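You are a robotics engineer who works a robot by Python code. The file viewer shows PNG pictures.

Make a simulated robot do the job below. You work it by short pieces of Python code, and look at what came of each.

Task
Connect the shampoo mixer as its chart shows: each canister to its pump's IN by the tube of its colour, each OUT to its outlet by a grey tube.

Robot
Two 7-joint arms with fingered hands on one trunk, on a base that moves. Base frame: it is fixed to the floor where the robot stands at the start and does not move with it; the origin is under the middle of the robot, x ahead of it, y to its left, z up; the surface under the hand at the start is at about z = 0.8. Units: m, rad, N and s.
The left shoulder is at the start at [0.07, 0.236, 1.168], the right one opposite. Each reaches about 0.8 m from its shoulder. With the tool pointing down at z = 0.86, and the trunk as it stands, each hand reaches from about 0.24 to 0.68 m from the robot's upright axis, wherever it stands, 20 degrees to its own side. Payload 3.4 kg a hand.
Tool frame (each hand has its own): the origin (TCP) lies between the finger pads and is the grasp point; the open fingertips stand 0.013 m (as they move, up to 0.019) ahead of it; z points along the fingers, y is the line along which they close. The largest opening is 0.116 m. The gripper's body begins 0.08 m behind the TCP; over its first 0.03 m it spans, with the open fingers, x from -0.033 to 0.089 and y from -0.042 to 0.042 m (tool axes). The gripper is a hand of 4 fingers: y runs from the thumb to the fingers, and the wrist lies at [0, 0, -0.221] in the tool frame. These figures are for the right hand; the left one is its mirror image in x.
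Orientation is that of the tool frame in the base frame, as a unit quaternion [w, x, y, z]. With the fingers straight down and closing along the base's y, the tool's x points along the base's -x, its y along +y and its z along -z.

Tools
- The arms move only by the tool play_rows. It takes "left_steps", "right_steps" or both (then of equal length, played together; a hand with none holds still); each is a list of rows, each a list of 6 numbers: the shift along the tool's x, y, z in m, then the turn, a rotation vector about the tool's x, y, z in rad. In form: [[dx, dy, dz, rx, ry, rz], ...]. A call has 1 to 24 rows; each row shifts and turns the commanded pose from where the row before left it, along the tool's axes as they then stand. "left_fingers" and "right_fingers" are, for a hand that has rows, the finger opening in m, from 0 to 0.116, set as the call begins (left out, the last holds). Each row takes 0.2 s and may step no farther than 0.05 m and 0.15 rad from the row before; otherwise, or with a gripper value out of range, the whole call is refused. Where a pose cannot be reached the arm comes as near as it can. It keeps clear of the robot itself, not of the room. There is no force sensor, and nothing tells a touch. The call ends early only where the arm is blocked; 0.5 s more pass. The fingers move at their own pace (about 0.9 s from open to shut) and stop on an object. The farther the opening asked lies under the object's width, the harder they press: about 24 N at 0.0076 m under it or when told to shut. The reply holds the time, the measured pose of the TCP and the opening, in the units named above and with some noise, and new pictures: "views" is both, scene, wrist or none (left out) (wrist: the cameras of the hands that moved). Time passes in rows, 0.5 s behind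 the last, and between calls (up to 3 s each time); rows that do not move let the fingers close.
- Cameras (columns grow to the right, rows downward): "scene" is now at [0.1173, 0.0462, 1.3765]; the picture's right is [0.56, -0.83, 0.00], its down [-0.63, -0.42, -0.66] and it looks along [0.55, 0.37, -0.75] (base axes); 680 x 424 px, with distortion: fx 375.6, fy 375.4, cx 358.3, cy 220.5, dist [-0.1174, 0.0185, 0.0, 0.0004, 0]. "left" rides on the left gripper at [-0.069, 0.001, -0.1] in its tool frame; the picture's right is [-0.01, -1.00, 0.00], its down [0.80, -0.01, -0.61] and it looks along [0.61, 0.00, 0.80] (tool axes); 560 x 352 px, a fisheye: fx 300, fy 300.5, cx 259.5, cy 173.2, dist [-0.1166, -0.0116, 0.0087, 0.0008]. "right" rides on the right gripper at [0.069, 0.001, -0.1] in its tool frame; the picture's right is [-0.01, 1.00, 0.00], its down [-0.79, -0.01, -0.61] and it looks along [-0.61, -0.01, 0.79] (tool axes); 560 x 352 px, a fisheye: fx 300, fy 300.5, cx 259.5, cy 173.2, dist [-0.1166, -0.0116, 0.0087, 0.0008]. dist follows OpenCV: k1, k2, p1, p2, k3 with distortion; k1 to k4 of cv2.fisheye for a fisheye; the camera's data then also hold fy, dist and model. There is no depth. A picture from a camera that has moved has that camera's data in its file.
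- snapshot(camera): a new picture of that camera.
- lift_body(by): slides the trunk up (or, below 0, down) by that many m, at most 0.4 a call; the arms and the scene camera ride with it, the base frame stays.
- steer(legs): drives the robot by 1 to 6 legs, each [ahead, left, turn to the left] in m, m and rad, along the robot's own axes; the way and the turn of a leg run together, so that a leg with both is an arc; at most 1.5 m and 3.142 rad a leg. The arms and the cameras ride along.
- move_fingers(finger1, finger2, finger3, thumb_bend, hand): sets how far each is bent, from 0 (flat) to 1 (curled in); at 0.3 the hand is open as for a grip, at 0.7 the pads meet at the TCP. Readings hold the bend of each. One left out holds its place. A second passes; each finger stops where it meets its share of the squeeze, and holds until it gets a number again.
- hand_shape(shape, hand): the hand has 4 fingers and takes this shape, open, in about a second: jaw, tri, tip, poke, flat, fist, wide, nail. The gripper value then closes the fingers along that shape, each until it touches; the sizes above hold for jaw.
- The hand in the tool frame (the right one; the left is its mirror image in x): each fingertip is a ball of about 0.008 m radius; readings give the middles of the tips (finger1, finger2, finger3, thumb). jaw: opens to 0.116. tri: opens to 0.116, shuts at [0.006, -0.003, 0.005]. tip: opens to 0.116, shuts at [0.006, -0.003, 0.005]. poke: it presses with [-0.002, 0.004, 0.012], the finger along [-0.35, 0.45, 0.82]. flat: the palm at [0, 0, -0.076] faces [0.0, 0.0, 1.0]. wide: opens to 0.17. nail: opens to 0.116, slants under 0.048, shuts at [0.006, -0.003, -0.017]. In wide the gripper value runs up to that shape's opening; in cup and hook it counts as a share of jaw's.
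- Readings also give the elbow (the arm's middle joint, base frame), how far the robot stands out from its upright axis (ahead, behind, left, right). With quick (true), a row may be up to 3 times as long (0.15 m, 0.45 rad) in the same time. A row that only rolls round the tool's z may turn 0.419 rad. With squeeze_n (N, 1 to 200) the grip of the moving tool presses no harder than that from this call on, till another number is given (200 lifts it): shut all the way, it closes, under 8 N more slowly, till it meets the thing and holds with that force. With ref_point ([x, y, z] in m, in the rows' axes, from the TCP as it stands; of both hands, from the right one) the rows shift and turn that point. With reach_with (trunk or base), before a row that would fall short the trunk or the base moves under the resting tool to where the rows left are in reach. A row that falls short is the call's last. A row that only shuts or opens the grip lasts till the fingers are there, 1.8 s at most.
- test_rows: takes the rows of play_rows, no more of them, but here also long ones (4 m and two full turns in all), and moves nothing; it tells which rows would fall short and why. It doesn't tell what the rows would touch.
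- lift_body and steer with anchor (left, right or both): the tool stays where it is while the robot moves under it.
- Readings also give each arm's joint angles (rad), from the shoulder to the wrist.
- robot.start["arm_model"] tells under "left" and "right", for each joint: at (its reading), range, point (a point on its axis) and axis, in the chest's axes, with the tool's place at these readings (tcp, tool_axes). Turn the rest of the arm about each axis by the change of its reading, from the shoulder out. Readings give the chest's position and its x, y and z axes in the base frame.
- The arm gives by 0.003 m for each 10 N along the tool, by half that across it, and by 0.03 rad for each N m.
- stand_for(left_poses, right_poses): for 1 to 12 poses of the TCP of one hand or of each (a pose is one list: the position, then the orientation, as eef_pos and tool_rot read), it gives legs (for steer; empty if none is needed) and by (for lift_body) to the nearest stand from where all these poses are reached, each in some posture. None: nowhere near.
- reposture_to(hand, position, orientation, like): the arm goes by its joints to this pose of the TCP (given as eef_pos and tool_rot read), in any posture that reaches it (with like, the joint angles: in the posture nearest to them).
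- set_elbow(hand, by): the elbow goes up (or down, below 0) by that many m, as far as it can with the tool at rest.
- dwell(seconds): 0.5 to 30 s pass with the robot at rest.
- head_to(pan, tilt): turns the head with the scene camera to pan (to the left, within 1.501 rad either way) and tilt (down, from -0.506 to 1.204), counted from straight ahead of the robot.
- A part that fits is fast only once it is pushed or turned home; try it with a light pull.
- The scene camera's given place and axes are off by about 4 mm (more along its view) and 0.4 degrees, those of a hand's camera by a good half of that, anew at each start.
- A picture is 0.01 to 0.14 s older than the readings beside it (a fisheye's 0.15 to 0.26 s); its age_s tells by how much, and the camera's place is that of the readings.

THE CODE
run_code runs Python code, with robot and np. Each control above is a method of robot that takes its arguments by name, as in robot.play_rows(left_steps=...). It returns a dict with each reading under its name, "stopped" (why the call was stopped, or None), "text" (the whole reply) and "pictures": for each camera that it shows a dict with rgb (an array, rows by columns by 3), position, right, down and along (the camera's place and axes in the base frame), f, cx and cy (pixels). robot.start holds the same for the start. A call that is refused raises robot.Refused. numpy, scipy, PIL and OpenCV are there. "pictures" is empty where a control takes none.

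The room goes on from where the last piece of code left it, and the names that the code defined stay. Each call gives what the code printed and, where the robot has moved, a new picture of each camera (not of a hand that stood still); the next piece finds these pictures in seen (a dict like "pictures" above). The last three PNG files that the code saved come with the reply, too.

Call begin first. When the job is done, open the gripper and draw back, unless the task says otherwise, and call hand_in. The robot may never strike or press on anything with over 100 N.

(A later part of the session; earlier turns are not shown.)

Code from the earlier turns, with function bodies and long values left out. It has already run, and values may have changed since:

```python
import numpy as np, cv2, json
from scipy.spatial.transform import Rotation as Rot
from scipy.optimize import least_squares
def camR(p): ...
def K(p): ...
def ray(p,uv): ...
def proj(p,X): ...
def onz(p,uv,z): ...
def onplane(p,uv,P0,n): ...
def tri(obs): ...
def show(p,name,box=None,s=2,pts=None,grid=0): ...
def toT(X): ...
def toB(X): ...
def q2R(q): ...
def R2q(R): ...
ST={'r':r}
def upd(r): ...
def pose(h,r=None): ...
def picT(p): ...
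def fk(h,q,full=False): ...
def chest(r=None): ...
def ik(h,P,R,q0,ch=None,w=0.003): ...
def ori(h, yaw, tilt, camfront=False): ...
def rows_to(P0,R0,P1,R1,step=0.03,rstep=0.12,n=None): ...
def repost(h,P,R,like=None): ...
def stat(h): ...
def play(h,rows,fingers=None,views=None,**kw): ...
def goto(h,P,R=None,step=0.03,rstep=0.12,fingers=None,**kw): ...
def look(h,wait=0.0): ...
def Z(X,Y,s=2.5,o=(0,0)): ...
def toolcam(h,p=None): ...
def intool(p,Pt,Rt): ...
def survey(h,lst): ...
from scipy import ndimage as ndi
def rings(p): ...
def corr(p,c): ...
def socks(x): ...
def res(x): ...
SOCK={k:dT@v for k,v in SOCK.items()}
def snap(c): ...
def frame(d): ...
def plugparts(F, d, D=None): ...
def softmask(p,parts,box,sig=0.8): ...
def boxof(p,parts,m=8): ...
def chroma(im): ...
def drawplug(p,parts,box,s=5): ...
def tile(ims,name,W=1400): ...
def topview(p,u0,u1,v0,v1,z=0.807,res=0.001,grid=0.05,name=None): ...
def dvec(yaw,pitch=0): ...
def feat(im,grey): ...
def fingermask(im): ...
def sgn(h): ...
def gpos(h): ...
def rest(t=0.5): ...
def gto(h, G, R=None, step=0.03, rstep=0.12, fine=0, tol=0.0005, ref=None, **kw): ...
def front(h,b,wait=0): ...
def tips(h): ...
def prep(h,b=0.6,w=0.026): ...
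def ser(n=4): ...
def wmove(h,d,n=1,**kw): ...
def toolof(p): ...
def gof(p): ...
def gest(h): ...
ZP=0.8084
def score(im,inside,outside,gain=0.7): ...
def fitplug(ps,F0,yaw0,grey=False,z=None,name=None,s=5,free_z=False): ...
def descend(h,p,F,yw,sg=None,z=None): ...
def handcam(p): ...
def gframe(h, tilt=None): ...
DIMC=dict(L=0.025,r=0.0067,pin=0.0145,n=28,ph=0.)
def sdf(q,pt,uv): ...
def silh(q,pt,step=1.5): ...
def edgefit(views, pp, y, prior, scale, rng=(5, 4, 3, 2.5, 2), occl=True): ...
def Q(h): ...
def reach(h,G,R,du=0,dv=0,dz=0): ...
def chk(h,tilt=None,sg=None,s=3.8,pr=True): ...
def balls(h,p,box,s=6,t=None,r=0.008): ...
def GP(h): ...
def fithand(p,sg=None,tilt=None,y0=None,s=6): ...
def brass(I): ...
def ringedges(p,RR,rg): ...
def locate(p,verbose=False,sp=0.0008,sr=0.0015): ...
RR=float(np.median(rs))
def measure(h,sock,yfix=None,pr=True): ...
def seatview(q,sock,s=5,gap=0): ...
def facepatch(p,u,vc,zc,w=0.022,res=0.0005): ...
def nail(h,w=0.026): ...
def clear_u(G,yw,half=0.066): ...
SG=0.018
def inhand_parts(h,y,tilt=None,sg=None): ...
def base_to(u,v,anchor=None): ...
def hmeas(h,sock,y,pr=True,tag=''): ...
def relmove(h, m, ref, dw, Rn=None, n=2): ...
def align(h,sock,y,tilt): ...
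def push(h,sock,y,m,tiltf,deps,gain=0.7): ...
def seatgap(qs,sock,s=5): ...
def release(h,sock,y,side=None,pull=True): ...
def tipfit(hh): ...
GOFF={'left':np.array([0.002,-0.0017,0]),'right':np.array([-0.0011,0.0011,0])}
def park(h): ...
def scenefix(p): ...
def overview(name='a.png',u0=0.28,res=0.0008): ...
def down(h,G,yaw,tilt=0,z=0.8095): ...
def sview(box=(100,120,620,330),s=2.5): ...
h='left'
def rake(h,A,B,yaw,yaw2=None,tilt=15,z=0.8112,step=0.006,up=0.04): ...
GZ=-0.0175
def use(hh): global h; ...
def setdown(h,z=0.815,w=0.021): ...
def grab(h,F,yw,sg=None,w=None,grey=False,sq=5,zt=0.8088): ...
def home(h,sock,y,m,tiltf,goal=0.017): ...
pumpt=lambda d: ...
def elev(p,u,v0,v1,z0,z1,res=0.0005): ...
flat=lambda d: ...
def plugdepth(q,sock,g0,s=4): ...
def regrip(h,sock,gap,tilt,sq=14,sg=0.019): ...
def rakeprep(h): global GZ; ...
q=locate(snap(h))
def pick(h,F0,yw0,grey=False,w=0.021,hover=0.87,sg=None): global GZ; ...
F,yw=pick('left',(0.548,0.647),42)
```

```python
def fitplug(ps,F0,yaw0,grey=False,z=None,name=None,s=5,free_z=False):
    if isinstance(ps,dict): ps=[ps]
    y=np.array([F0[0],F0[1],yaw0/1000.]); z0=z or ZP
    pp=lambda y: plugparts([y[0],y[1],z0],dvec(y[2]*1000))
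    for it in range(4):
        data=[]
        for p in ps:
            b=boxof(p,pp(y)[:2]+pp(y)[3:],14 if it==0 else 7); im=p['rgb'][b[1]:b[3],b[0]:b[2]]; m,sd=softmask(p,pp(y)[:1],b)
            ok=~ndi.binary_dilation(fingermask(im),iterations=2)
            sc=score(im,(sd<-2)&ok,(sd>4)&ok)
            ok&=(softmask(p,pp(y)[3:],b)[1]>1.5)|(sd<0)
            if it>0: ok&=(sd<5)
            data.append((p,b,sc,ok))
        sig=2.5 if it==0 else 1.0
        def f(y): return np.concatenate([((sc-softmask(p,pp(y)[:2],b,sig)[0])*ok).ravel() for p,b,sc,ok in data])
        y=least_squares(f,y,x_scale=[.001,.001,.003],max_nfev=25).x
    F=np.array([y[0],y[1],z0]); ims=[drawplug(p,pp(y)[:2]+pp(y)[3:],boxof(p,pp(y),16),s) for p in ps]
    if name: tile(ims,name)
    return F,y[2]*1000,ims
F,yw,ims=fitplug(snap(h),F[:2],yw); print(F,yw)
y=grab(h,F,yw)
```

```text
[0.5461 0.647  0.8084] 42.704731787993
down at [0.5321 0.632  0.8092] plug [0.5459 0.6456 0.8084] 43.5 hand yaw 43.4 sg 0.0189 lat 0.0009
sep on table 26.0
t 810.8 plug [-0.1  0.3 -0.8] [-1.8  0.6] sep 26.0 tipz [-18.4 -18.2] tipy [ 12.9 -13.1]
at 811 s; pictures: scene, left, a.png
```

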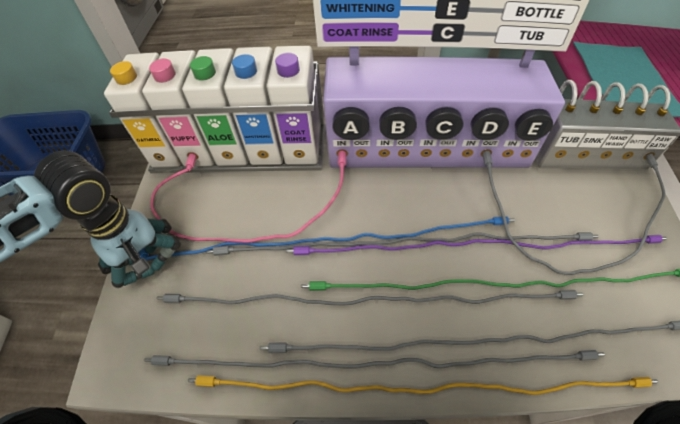

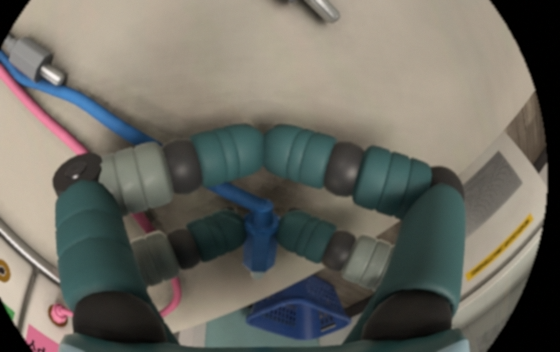

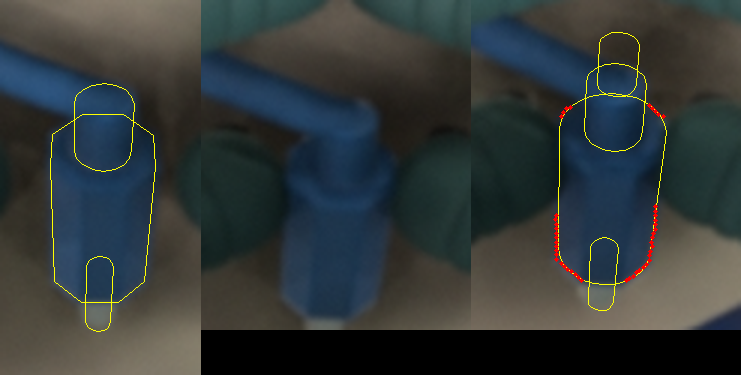

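```python
gto(h,(0.545,0.645,0.88),ori(h,60,0),step=0.012); rest(); a=sview((100,150,600,290),2.6)
gto(h,(0.58,0.685,0.93),ori(h,70,0),step=0.012); rest(); b=sview((100,150,600,290),2.6); chk(h); tile([a,b],'a.png')
```

```text
t 815.3 plug [-0.1  0.3 -0.2] [-2.5  0.5] sep 26.0 tipz [-18.4 -18.2] tipy [ 12.9 -13.1]
at 815 s; pictures: scene, left, a.png
```

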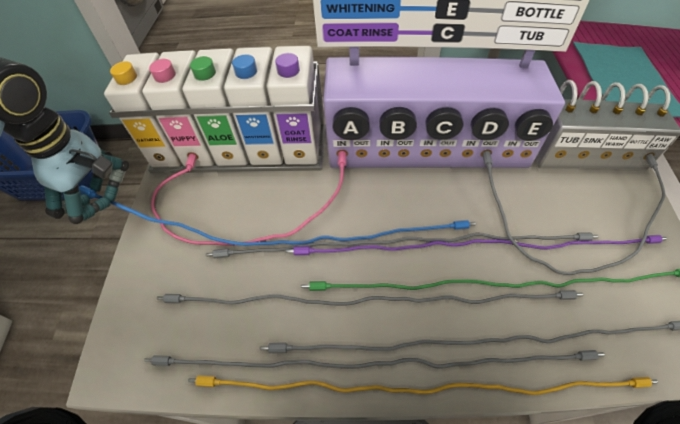

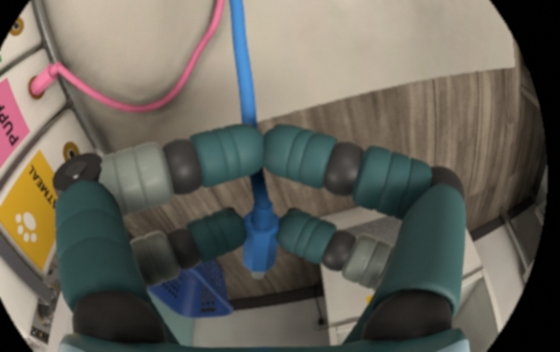

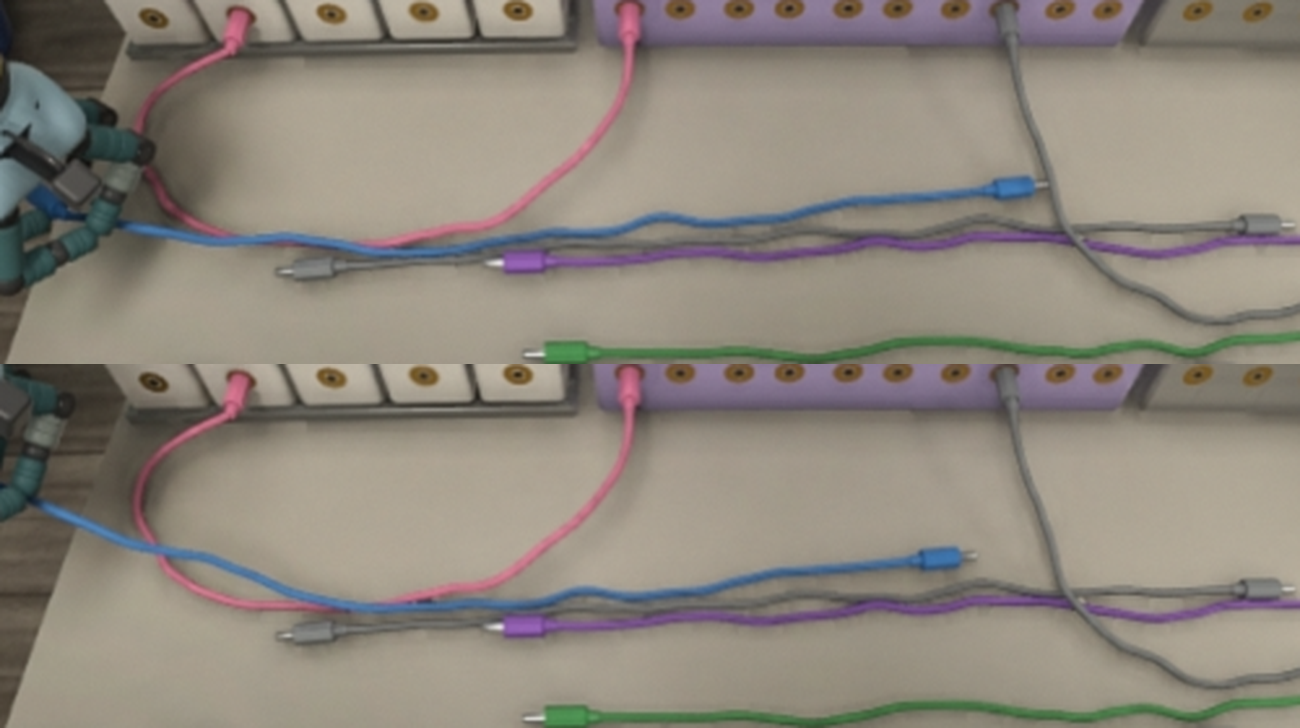

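```python
yL=y.copy()
sc=scenefix(snap('scene')); X=onz(sc,[(469.5,224.5),(452,225.5)],ZP); print(X)
F,yw=pick('right',X[0]+[0,0.003,0],-85)
```

```text
[[0.5941 0.074  0.8084]
 [0.5924 0.1054 0.8084]]
plug [0.5953 0.0751 0.8084] -85.1 max u 0.673 half 0.0185
at 822 s; pictures: scene, right, a.png
```

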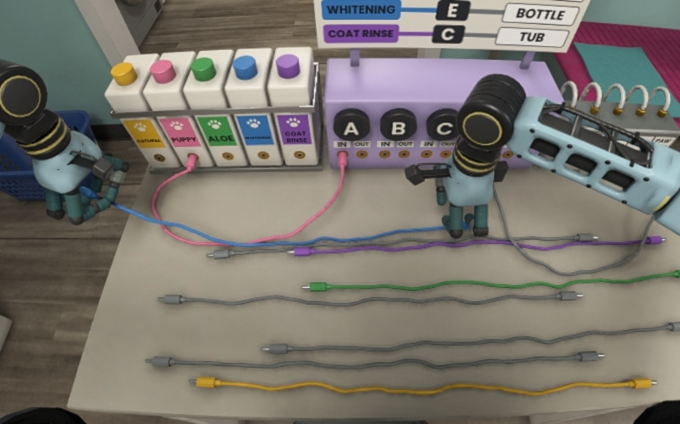

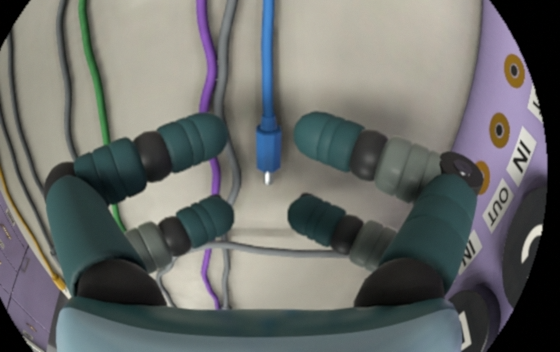

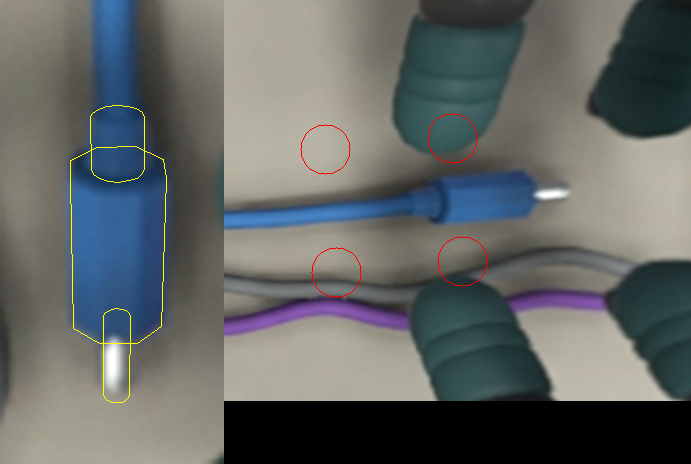

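```python
y=grab(h,F,yw,w=0.017)
```

```text
down at [0.5934 0.096  0.8086] plug [0.5933 0.0801 0.8084] -84.9 hand yaw -85.2 sg 0.0171 lat -0.0002
sep on table 25.5
t 831.9 plug [-0.1  0.3  1.1] [ 2.1 -3. ] sep 25.8 tipz [-17.  -16.9] tipy [ 12.9 -12.9]
at 832 s; pictures: scene, right, a.png
```

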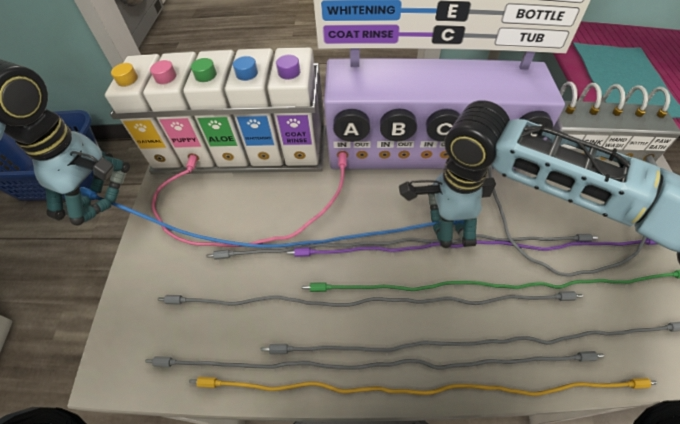

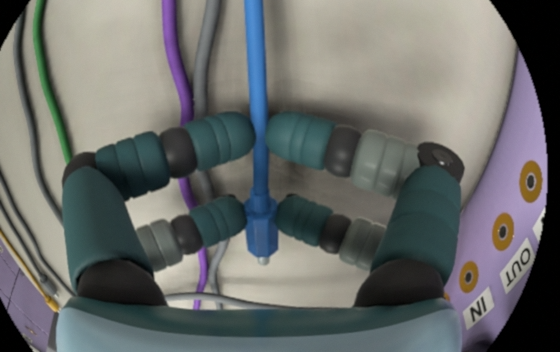

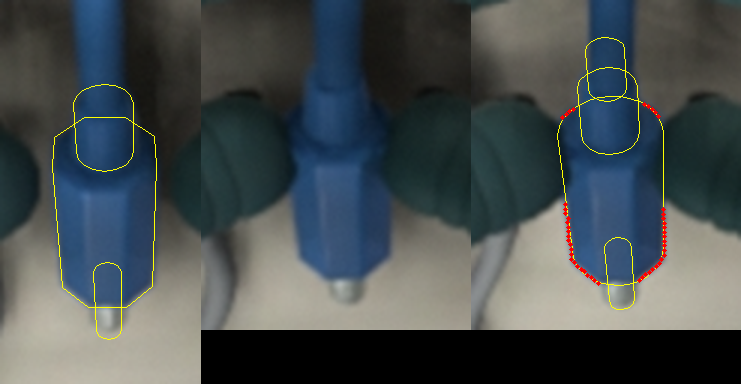

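```python
gto('left',(0.60,0.60,0.94),ori('left',70,0),step=0.02)
gto(h,(0.60,0.07,0.885),ori(h,-70,0),step=0.02)
gto('left',(0.61,0.47,0.93),ori('left',60,0),step=0.02)
gto(h,(0.605,-0.014,0.885),ori(h,0,0),step=0.02,rstep=0.1); rest()
p,y,tipT,d,im=chk(h); tile([im],'a.png')
```

```text
t 840.4 plug [-0.1  0.3  0.9] [ 2.2 -4.5] sep 25.8 tipz [-17.  -16.9] tipy [ 12.9 -12.9]
at 840 s; pictures: scene, right, left, a.png
```

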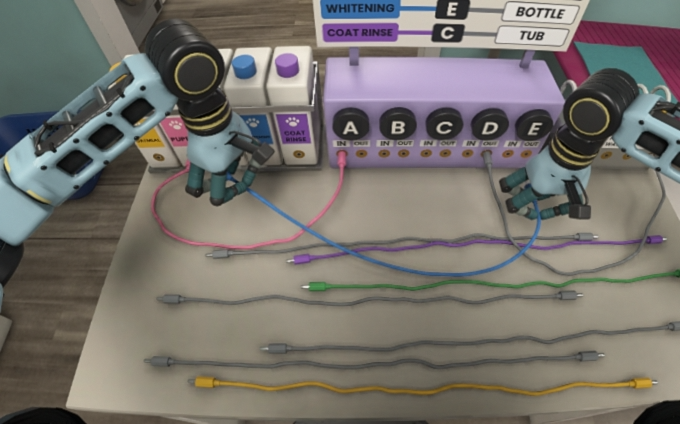

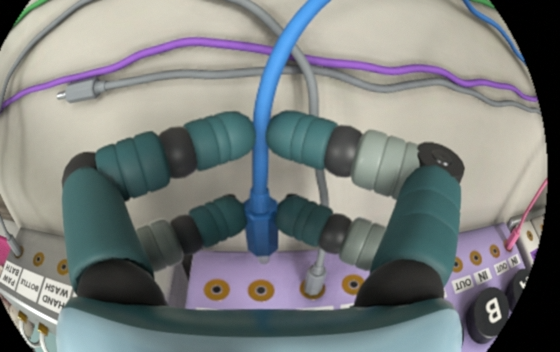

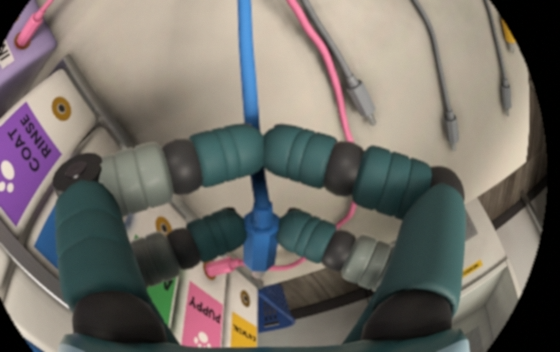

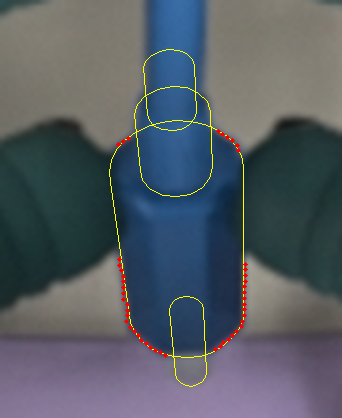

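```python
hc=handcam(p); ys=np.arange(-0.075,0.075,0.00015); zs=np.arange(-0.065,0.005,0.00015); YY,ZZ=np.meshgrid(ys,zs)
out=[]
for xp in (GP(h)[0],GP(h)[0]+0.038):
    uv=proj(hc,np.c_[np.full(YY.size,xp),YY.ravel()+GOFF[h][1],ZZ.ravel()]).astype(np.float32)
    a=cv2.remap(p['rgb'],uv[:,0].reshape(YY.shape),uv[:,1].reshape(YY.shape),cv2.INTER_CUBIC)
    for yy_ in np.arange(-0.07,0.071,0.01):
        for zz in np.arange(-0.0575,0.0,0.01): cv2.circle(a,(int((yy_+.075)/.00015),int((zz+.065)/.00015)),2,(255,255,0),-1)
    for l in (-0.036,0.036,-0.042,0.042,-0.048,0.048,0): cv2.circle(a,(int((l+.075)/.00015),int((-0.0175+.065)/.00015)),int(0.0065/.00015),(255,0,0),1)
    out.append(a)
tile(out,'a.png')
```

```text
at 840 s; pictures: a.png
```

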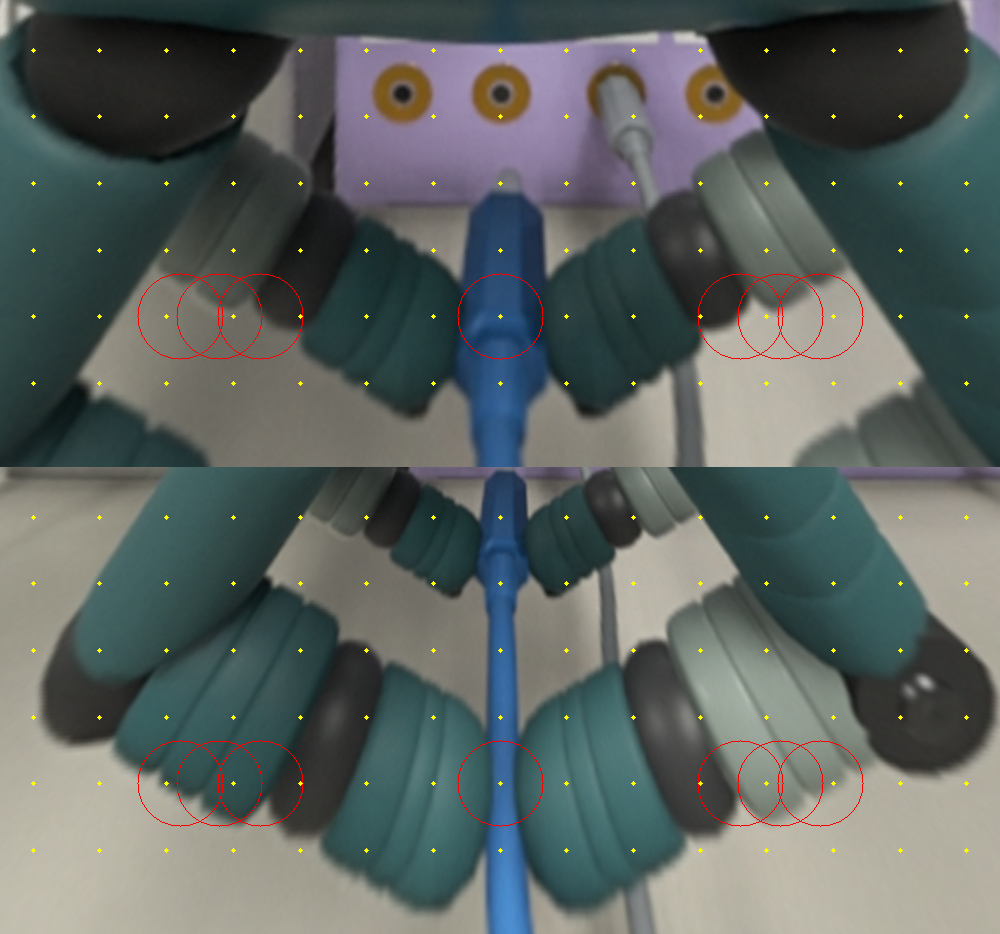

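```python
ROLL=0
def oriI(h,yaw,tilt): return Rot.from_euler('x',ROLL,degrees=True).as_matrix()@ori(h,yaw,tilt)
def align(h,sock,y,tilt):
    Rn=oriI(h,-y[3],tilt); ims=[]
    m=hmeas(h,sock,y,pr=False)
    if m['tip'][0]<-0.04 or np.hypot(*m['tip'][1:])>0.008:
        relmove(h,m,m['tipT'],np.array([-0.035,0,0.003])-m['tip'],Rn); m=hmeas(h,sock,y,pr=False)
    relmove(h,m,m['tipT'],np.array([-0.012,0,0])-m['tip'],Rn)
    for i in range(6):
        m=hmeas(h,sock,y,tag='a%d'%i); ims.append(m['im']); e=m['tip']
        if e[0]>-0.0045 and np.hypot(e[1],e[2])<0.0008: break
        relmove(h,m,m['tipT'],np.array([-0.0045 if i==0 else -0.0025,0,0])-e)
    return m,ims
def push(h,sock,y,m,tiltf,deps,gain=0.7):
    ims=[]; c0=m.get('c0',m['C'][1:]-m['tip'][1:])*np.ones(2)
    for d in deps:
        Rn=oriI(h,-y[3],tiltf(d)); zt=c0*np.clip((0.009-d)/0.007,0,1)
        dw=np.r_[min(d-m['dep'],0.0045),gain*(zt-m['C'][1:])]
        r=relmove(h,m,m['CT'],dw,Rn); m=hmeas(h,sock,y,tag='p%.0f'%(d*1000)); m['c0']=c0; ims.append(m['im'])
        if r.get('stopped'): break
    return m,ims
def release(h,sock,y,side=None,pull=True):
    ims=[]
    if pull:
        m0=hmeas(h,sock,y,pr=False); wmove(h,(-0.005,0,0),3); rest(); m=hmeas(h,sock,y,pr=False); print('pull: hand came back %.1f of 5 mm'%((m0['dep']-m['dep'])*1000))
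        wmove(h,(0.003,0,0),2)
    play(h,[[0]*6],fingers=0.018); rest(0.5)
    wmove(h,(-0.010,-0.024*np.sin(np.radians(ROLL)),0.024),4); S=SOCK[sock]
    gto(h,(0.680,S[1],0.885),ori(h,0,5),step=0.015,rstep=0.08); play(h,[[0]*6],fingers=0.024); q1=locate(snap(h))
    side=side or (-30 if h=='right' else 30)
    gto(h,(0.662,S[1]-np.sign(side)*0.035,0.895),ori(h,side,5),step=0.015); rest(); q2=locate(snap(h))
    yy,ims=seatgap([q1,q2],sock); return yy,ims
ROLL=10
m,ims=align(h,'Ein',y,7)
m,im2=push(h,'Ein',y,m,pumpt,(0.001,0.004,0.007,0.0095)); tile(ims[-1:]+im2,'a.png')
```

```text
a0 depth -13.3 tip [-0.7 -0.5] C [-0.5 -1.7] tilt 6.7 edges 272 sep 25.8 vis-pic [ 0.1  0.1 -0.1]
a1 depth -3.3 tip [ 0.7 -0.7] C [ 0.8 -2. ] tilt 6.9 edges 215 sep 25.8 vis-pic [ 1.7 -0.4 -0.2]
a2 depth -2.9 tip [ 0.3 -0.4] C [ 0.5 -1.7] tilt 6.9 edges 217 sep 25.8 vis-pic [ 1.7 -0.3 -0.2]
p1 depth -1.8 tip [-1.  -0.3] C [-0.9 -1.2] tilt 6.1 edges 204 sep 25.8 vis-pic [ 0.5 -1.4 -0.2]
p4 depth 3.2 tip [1. 1.] C [1.2 0.1] tilt 6.0 edges 202 sep 24.9 vis-pic [ 0.2  1.2 -1. ]
p7 depth 7.8 tip [-0.4  0.9] C [ 0.  -1.4] tilt 8.6 edges 201 sep 23.3 vis-pic [ 1.3 -0.7 -0.5]
p10 depth 9.7 tip [-0.6  2.3] C [ 0.1 -1.3] tilt 11.2 edges 201 sep 23.4 vis-pic [ 0.9 -0.2 -0.5]
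at 857 s; pictures: scene, right, a.png
```

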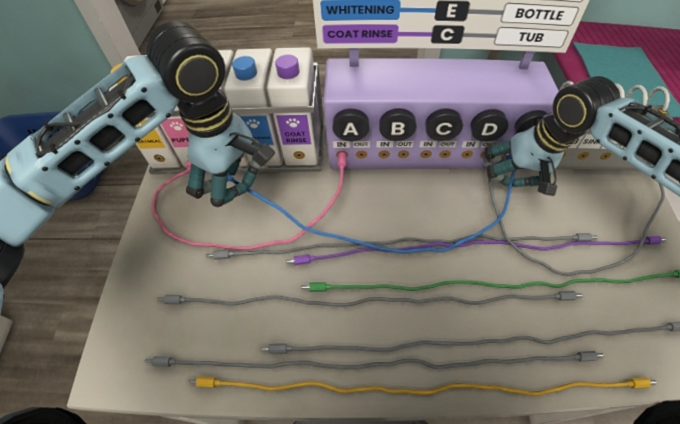

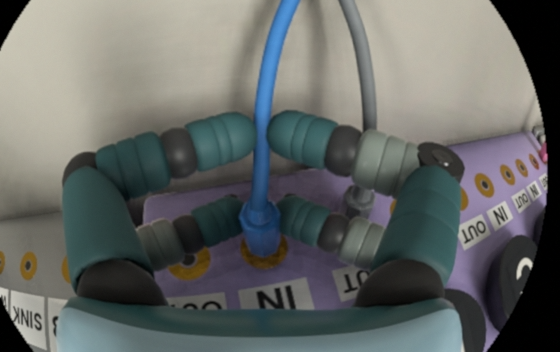

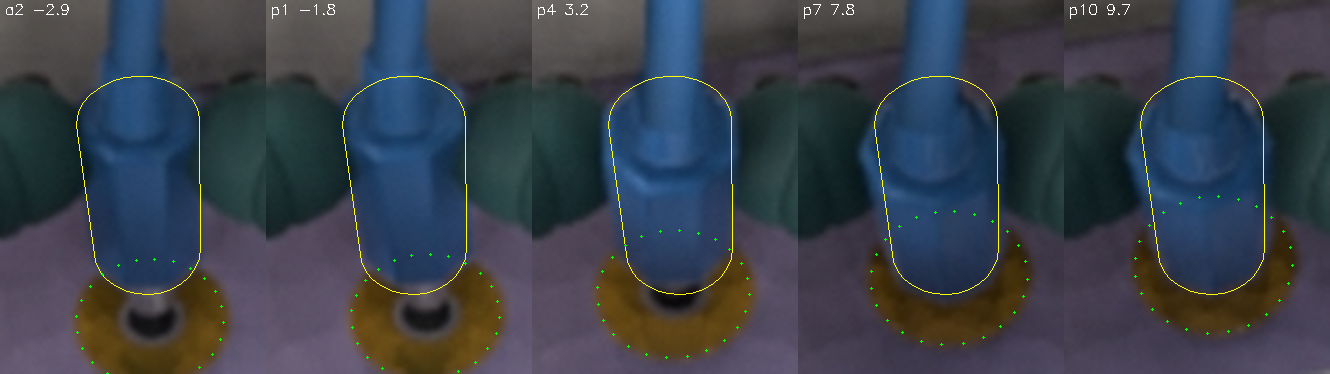

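```python
def sockfit(q,sock,g0,s=6,pit0=0):
    pp=lambda y: plugparts(SOCK[sock]+dvec(y[1],y[2])*(-y[0]),dvec(y[1],y[2]),DIMC)
    y,E=edgefit([(q,q['rgb'])],pp,[g0,0,pit0],lambda y:[(y[0]-g0)/0.005,y[1]/5,(y[2]-pit0)/5],[.001,2,2],rng=(5,4,3,2))
    parts=pp(y); box=boxof(q,parts[:2],22); a=drawplug(q,parts[:2],box,s)
    for x_ in E[0]: cv2.circle(a,tuple(int(v) for v in (x_-box[:2]+.5)*s),1,(255,0,0),-1)
    print('gap %.1f'%(y[0]*1000),np.round(y[1:],1)); return y,a
yy,a=sockfit(m['q'],'Ein',0.006,pit0=-5); tile([a,show(m['p'],None,(205,160,320,290),5)],'a.png'); print(tips(h).tolist())
```

```text
gap 14.8 [  1.8 -16.3]
[[0.019, 0.0098, -0.0169], [-0.0189, 0.0117, -0.017], [-0.0192, -0.0117, -0.0174], [0.019, -0.0093, -0.0178]]
at 857 s; pictures: a.png
```

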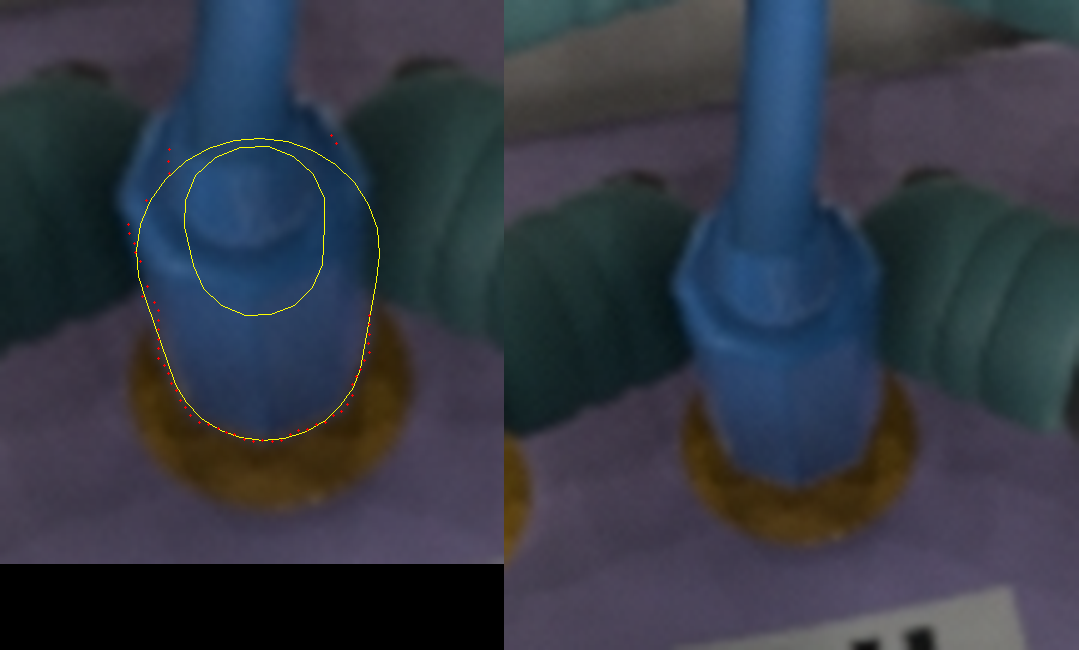

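```python
wmove(h,(-0.025,0,0.002),6); rest(); a=show(snap(h),None,(205,140,320,290),4)
gto(h,(0.63,-0.04,0.86),ori(h,0,0),step=0.01); rest(); p=snap(h); tile([a,show(p,None,(205,140,320,290),4)],'a.png'); print(tips(h).tolist())
```

```text
[[0.0189, 0.0097, -0.0158], [-0.0191, 0.0098, -0.0185], [-0.0188, -0.0101, -0.0187], [0.0186, -0.0074, -0.0171]]
at 862 s; pictures: scene, right, a.png
```

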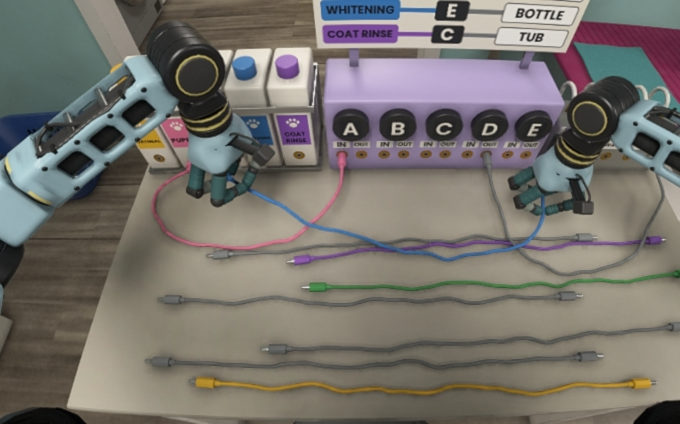

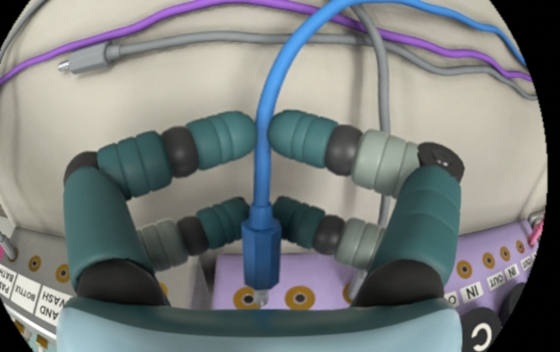

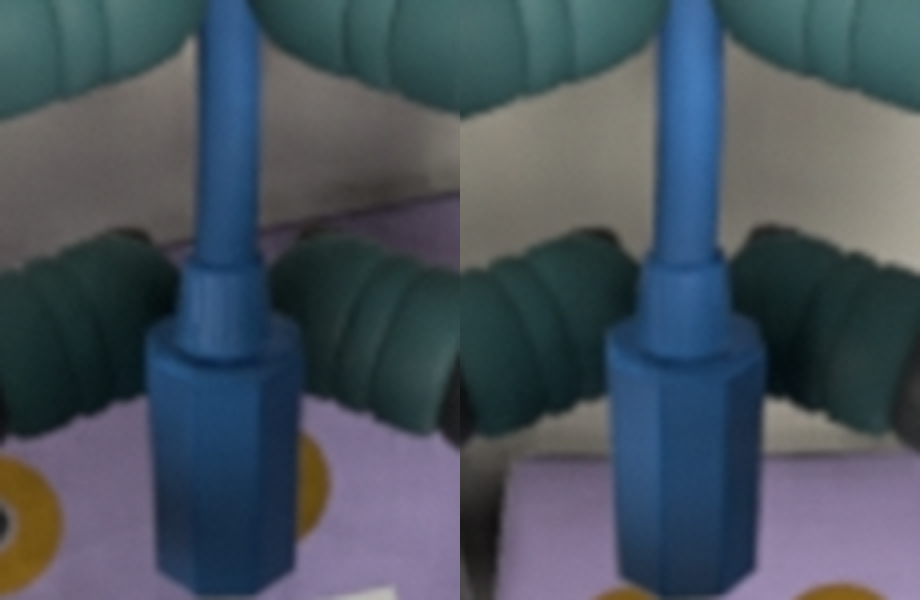

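```python
ROLL=0
gto(h,(0.635,-0.062,0.85),ori(h,-65,0),step=0.012,rstep=0.08)
g=gest(h)[0]; wmove(h,(0,0,0.8125-g[2]),5); play(h,[[0]*6],fingers=0.03); rest(0.7); wmove(h,(0,0,0.05),4); rest()
p=snap(h); topview(p,0.56,0.70,-0.15,0.03,res=0.0003,grid=0.02,name='a.png');
```

```text
at 870 s; pictures: scene, right, a.png
```

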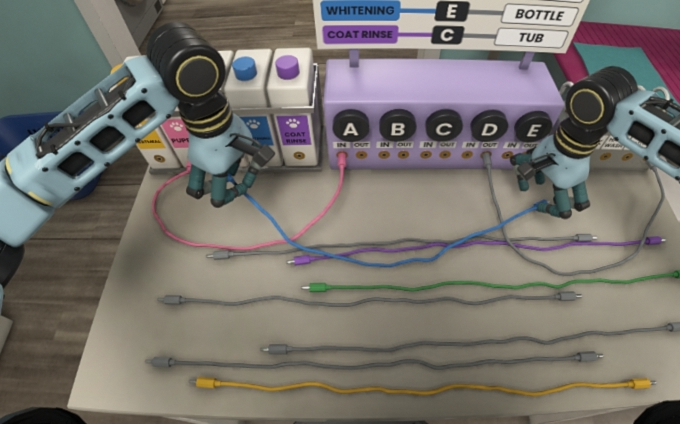

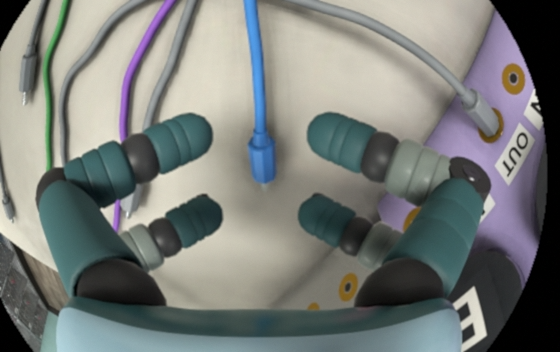

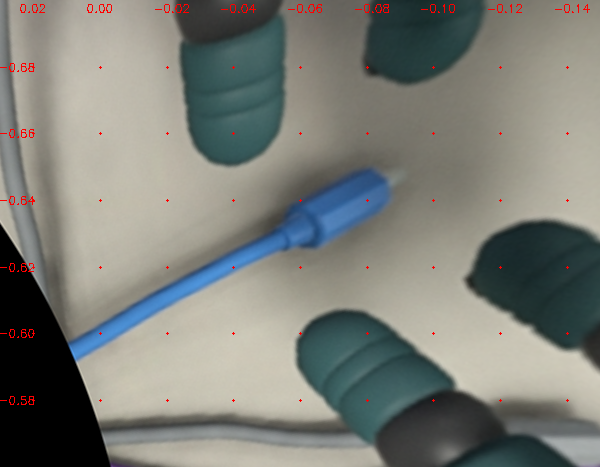

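```python
F,yw,ims=fitplug(p,(0.642,-0.081),-65); print(F,yw)
y=grab(h,F,yw,w=0.021,zt=0.8093)
def hmeas(h,sock,y,pr=True,tag='',p=None):
    p=p or snap(h); q=locate(p); P,R=toolof(q)
    parts,F,d=inhand_parts(h,y); tipT=F+d*DIMC['pin']; CT_=F-d*ST['sg']
    tip=P+R@tipT-SOCK[sock]; C=P+R@CT_-SOCK[sock]; t=tips(h)
    hc=handcam(p); c=proj(hc,GP(h))[0]; box=(int(c[0])-34,int(c[1])-42,int(c[0])+34,int(c[1])+62); s=4
    a=show(p,None,box,s); a=np.clip(a.astype(float)*1.5,0,255).astype(np.uint8)
    for pt in (parts[0],parts[3]):
        uv=(proj(hc,pt)-box[:2]+.5)*s
        for x_ in silh(hc,pt,2.5)[::1]:
            if pt is parts[0] or sdf(hc,parts[0],x_[3][None])[0]>0: cv2.circle(a,tuple(int(v) for v in (x_[3]-box[:2]+.5)*s),1,(255,255,0),-1)
    tt=np.arange(25)*np.pi/12
    for b in (proj(q,SOCK[sock]+RR*np.c_[0*tt,np.cos(tt),np.sin(tt)])-box[:2]+.5)*s: cv2.circle(a,tuple(int(v) for v in b),1,(0,255,0),-1)
    L=ST['sg']+DIMC['pin']; dep=C[0]+L; cv2.putText(a,'%s %.1f'%(tag,dep*1000),(4,14),0,0.5,(255,255,255),1)
    if pr: print(tag,'depth %.1f'%(dep*1000),'tip',np.round(tip[1:]*1000,1),'C',np.round(C[1:]*1000,1),'tilt %.1f'%np.degrees(np.arcsin(R[0,2])),'edges',q['nr'],'sep %.1f'%((t[1,1]-t[2,1])*1000))
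    return dict(p=p,q=q,P=P,R=R,tip=tip,C=C,tipT=tipT,CT=CT_,dep=dep,im=a,L=L)
def align(h,sock,y,pitch=3,tmin=6,up=0.0003):
    ims=[]; m=hmeas(h,sock,y,pr=False); tilt=lambda y: max(tmin,min(9,pitch-y[4]))
    Rn=oriI(h,-y[3],tilt(y))
    if m['tip'][0]<-0.04 or np.hypot(*m['tip'][1:])>0.008:
        relmove(h,m,m['tipT'],np.array([-0.035,0,0.003])-m['tip'],Rn); m=hmeas(h,sock,y,pr=False)
    relmove(h,m,m['tipT'],np.array([-0.019,0,0])-m['tip'],Rn)
    fits=[fithand(snap(h),y0=y,s=3.5) for i in range(3)]; y=np.median([f[0] for f in fits],0); ims.append(fits[-1][3]); print('refit',np.round(y[:3]*1000,1),np.round(y[3:],1))
    m=hmeas(h,sock,y,pr=False); t0=tilt(y); relmove(h,m,m['tipT'],np.array([-0.008,0,up])-m['tip'],oriI(h,-y[3],t0))
    for i in range(6):
        m=hmeas(h,sock,y,tag='a%d'%i); e=m['tip']-[0,0,up]
        if i==0: ims.append(m['im'])
        if e[0]>-0.003 and np.hypot(e[1],e[2])<0.0007: break
        relmove(h,m,m['tipT'],np.array([-0.0035 if i==0 else -0.002,0,0])-e*[1,0.85,0.85])
    ims.append(m['im']); m['t0']=t0; return m,y,ims
if tips(h)[1,1]-tips(h)[2,1]>0.0245:
    gto(h,(0.63,-0.05,0.87),ori(h,-40,0),step=0.015); gto(h,(0.63,-0.016,0.865),ori(h,0,0),step=0.015,rstep=0.1); rest()
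    ROLL=10; m,y,ims=align(h,'Ein',y); tile(ims,'b.png')
```

```text
[ 0.6429 -0.0805  0.8084] -60.64127266369569
down at [ 0.6361 -0.0631  0.8096] plug [ 0.6429 -0.0794  0.8084] -62.3 hand yaw -62.3 sg 0.0179 lat -0.0005
sep on table 24.6
t 880.1 plug [-0.1 -0.6  1.5] [ 1.7 -7. ] sep 24.6 tipz [-16.7 -16.8] tipy [ 12.8 -11.8]
refit [-0.3 -0.3  3. ] [ 1.1 -8.7]
a0 depth -7.9 tip [-0.8 -0.6] C [-0.8 -0.7] tilt 8.8 edges 232 sep 24.6
a1 depth -2.9 tip [-0.8  0.7] C [-0.8  0.6] tilt 8.8 edges 208 sep 23.2
a2 depth -3.0 tip [ 0.1 -0.1] C [ 0.2 -0.2] tilt 8.8 edges 214 sep 23.2
a3 depth -1.8 tip [0.9 0. ] C [ 1.  -0.1] tilt 8.8 edges 214 sep 23.2
a4 depth -1.8 tip [0.5 0.1] C [ 0.6 -0. ] tilt 8.8 edges 210 sep 23.2
at 894 s; pictures: scene, right, a.png, b.png
```

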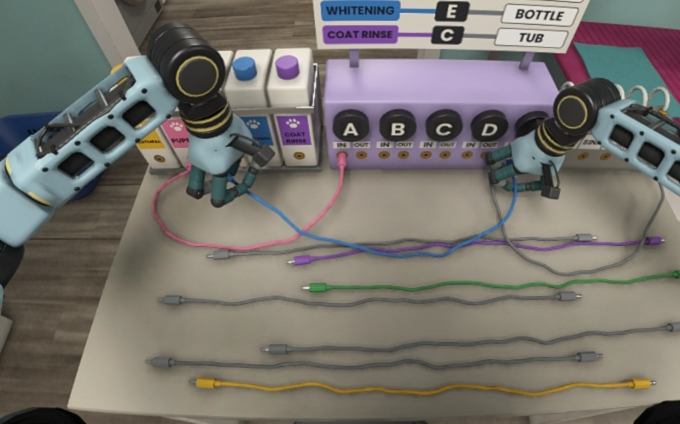

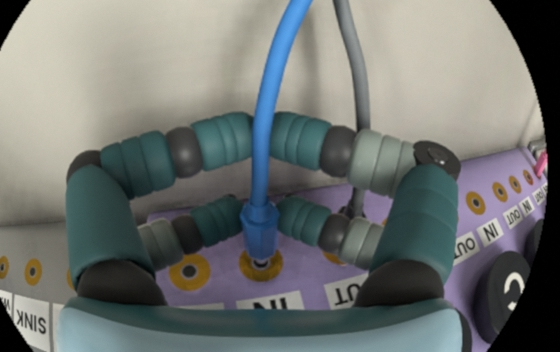

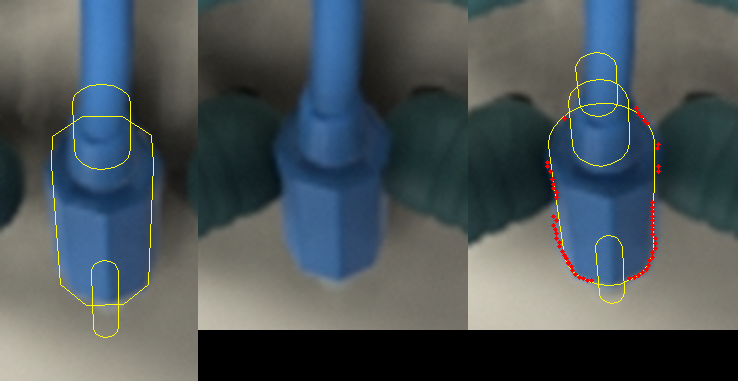

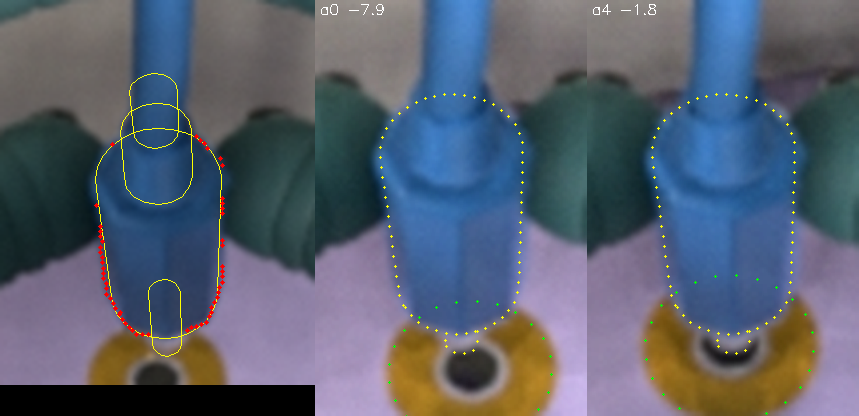

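```python
def patch(m):
    c=proj(handcam(m['p']),GP(h))[0]; return m['p']['rgb'][int(c[1])-22:int(c[1])+12,int(c[0])-13:int(c[0])+14].astype(np.float32).mean(-1)
def shift(m0,m):
    c=proj(handcam(m['p']),GP(h))[0]; big=m['p']['rgb'][int(c[1])-22-14:int(c[1])+12+14,int(c[0])-13-6:int(c[0])+14+6].astype(np.float32).mean(-1)
    r=cv2.matchTemplate(big,patch(m0),cv2.TM_CCOEFF_NORMED); j,i=np.unravel_index(np.argmax(r),r.shape); return i-6,j-14,round(float(r.max()),2)
def enter(h,sock,y,m,deps=(0.0005,0.003,0.0055)):
    m0=m; t0=m['t0']; ims=[]; ok=True
    for d in deps:
        m,im=push(h,sock,y,m,lambda d:t0,(d,),gain=0.5); ims+=im; s=shift(m0,m); print('   shift',s)
        if abs(s[1])>3: ok=False; break
    m['t0']=t0; return m,ims,ok
m,ims,ok=enter(h,'Ein',y,m); tile(ims,'a.png')
```

```text
p0 depth 0.4 tip [-0.3 -0. ] C [-0.2 -0.3] tilt 9.1 edges 213 sep 23.2
   shift (np.int64(0), np.int64(0), 0.94)
p3 depth 3.7 tip [-0.2  0.8] C [-0.2  0.5] tilt 9.1 edges 198 sep 24.7
   shift (np.int64(0), np.int64(4), 0.83)
at 897 s; pictures: scene, right, a.png
```

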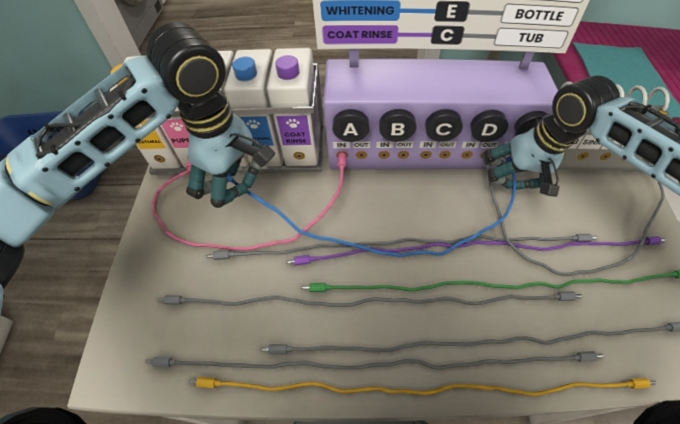

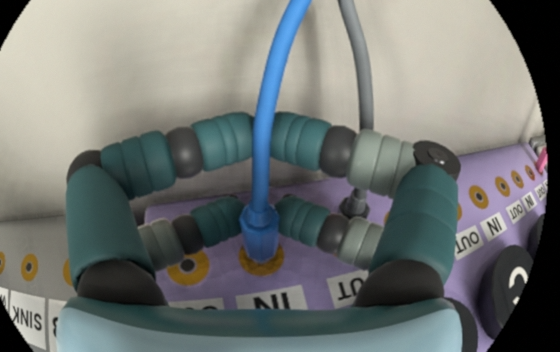

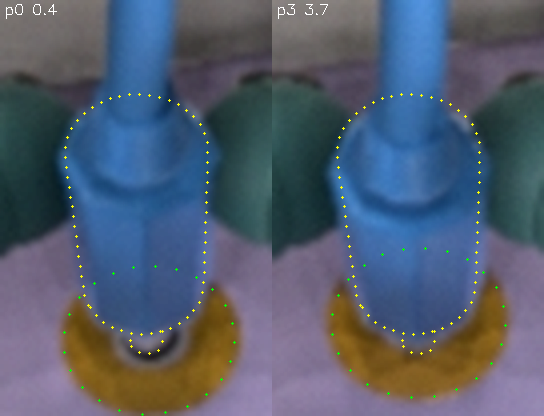

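```python
m0=m; ims=[]
for i in range(2):
    relmove(h,m,m['CT'],(0.002,0,0.0008),oriI(h,-y[3],9+1.5*(i+1))); m=hmeas(h,'Ein',y,tag='s%d'%i); print(shift(m0,m)); ims.append(m['im'])
tile([m0['im']]+ims,'a.png')
```

```text
s0 depth 4.3 tip [-0.7  1.8] C [-0.6  0.8] tilt 10.3 edges 201 sep 24.7
(np.int64(0), np.int64(1), 0.91)
s1 depth 6.1 tip [-1.1  3.4] C [-0.7  1.6] tilt 11.9 edges 199 sep 24.7
(np.int64(0), np.int64(2), 0.76)
at 900 s; pictures: scene, right, a.png
```

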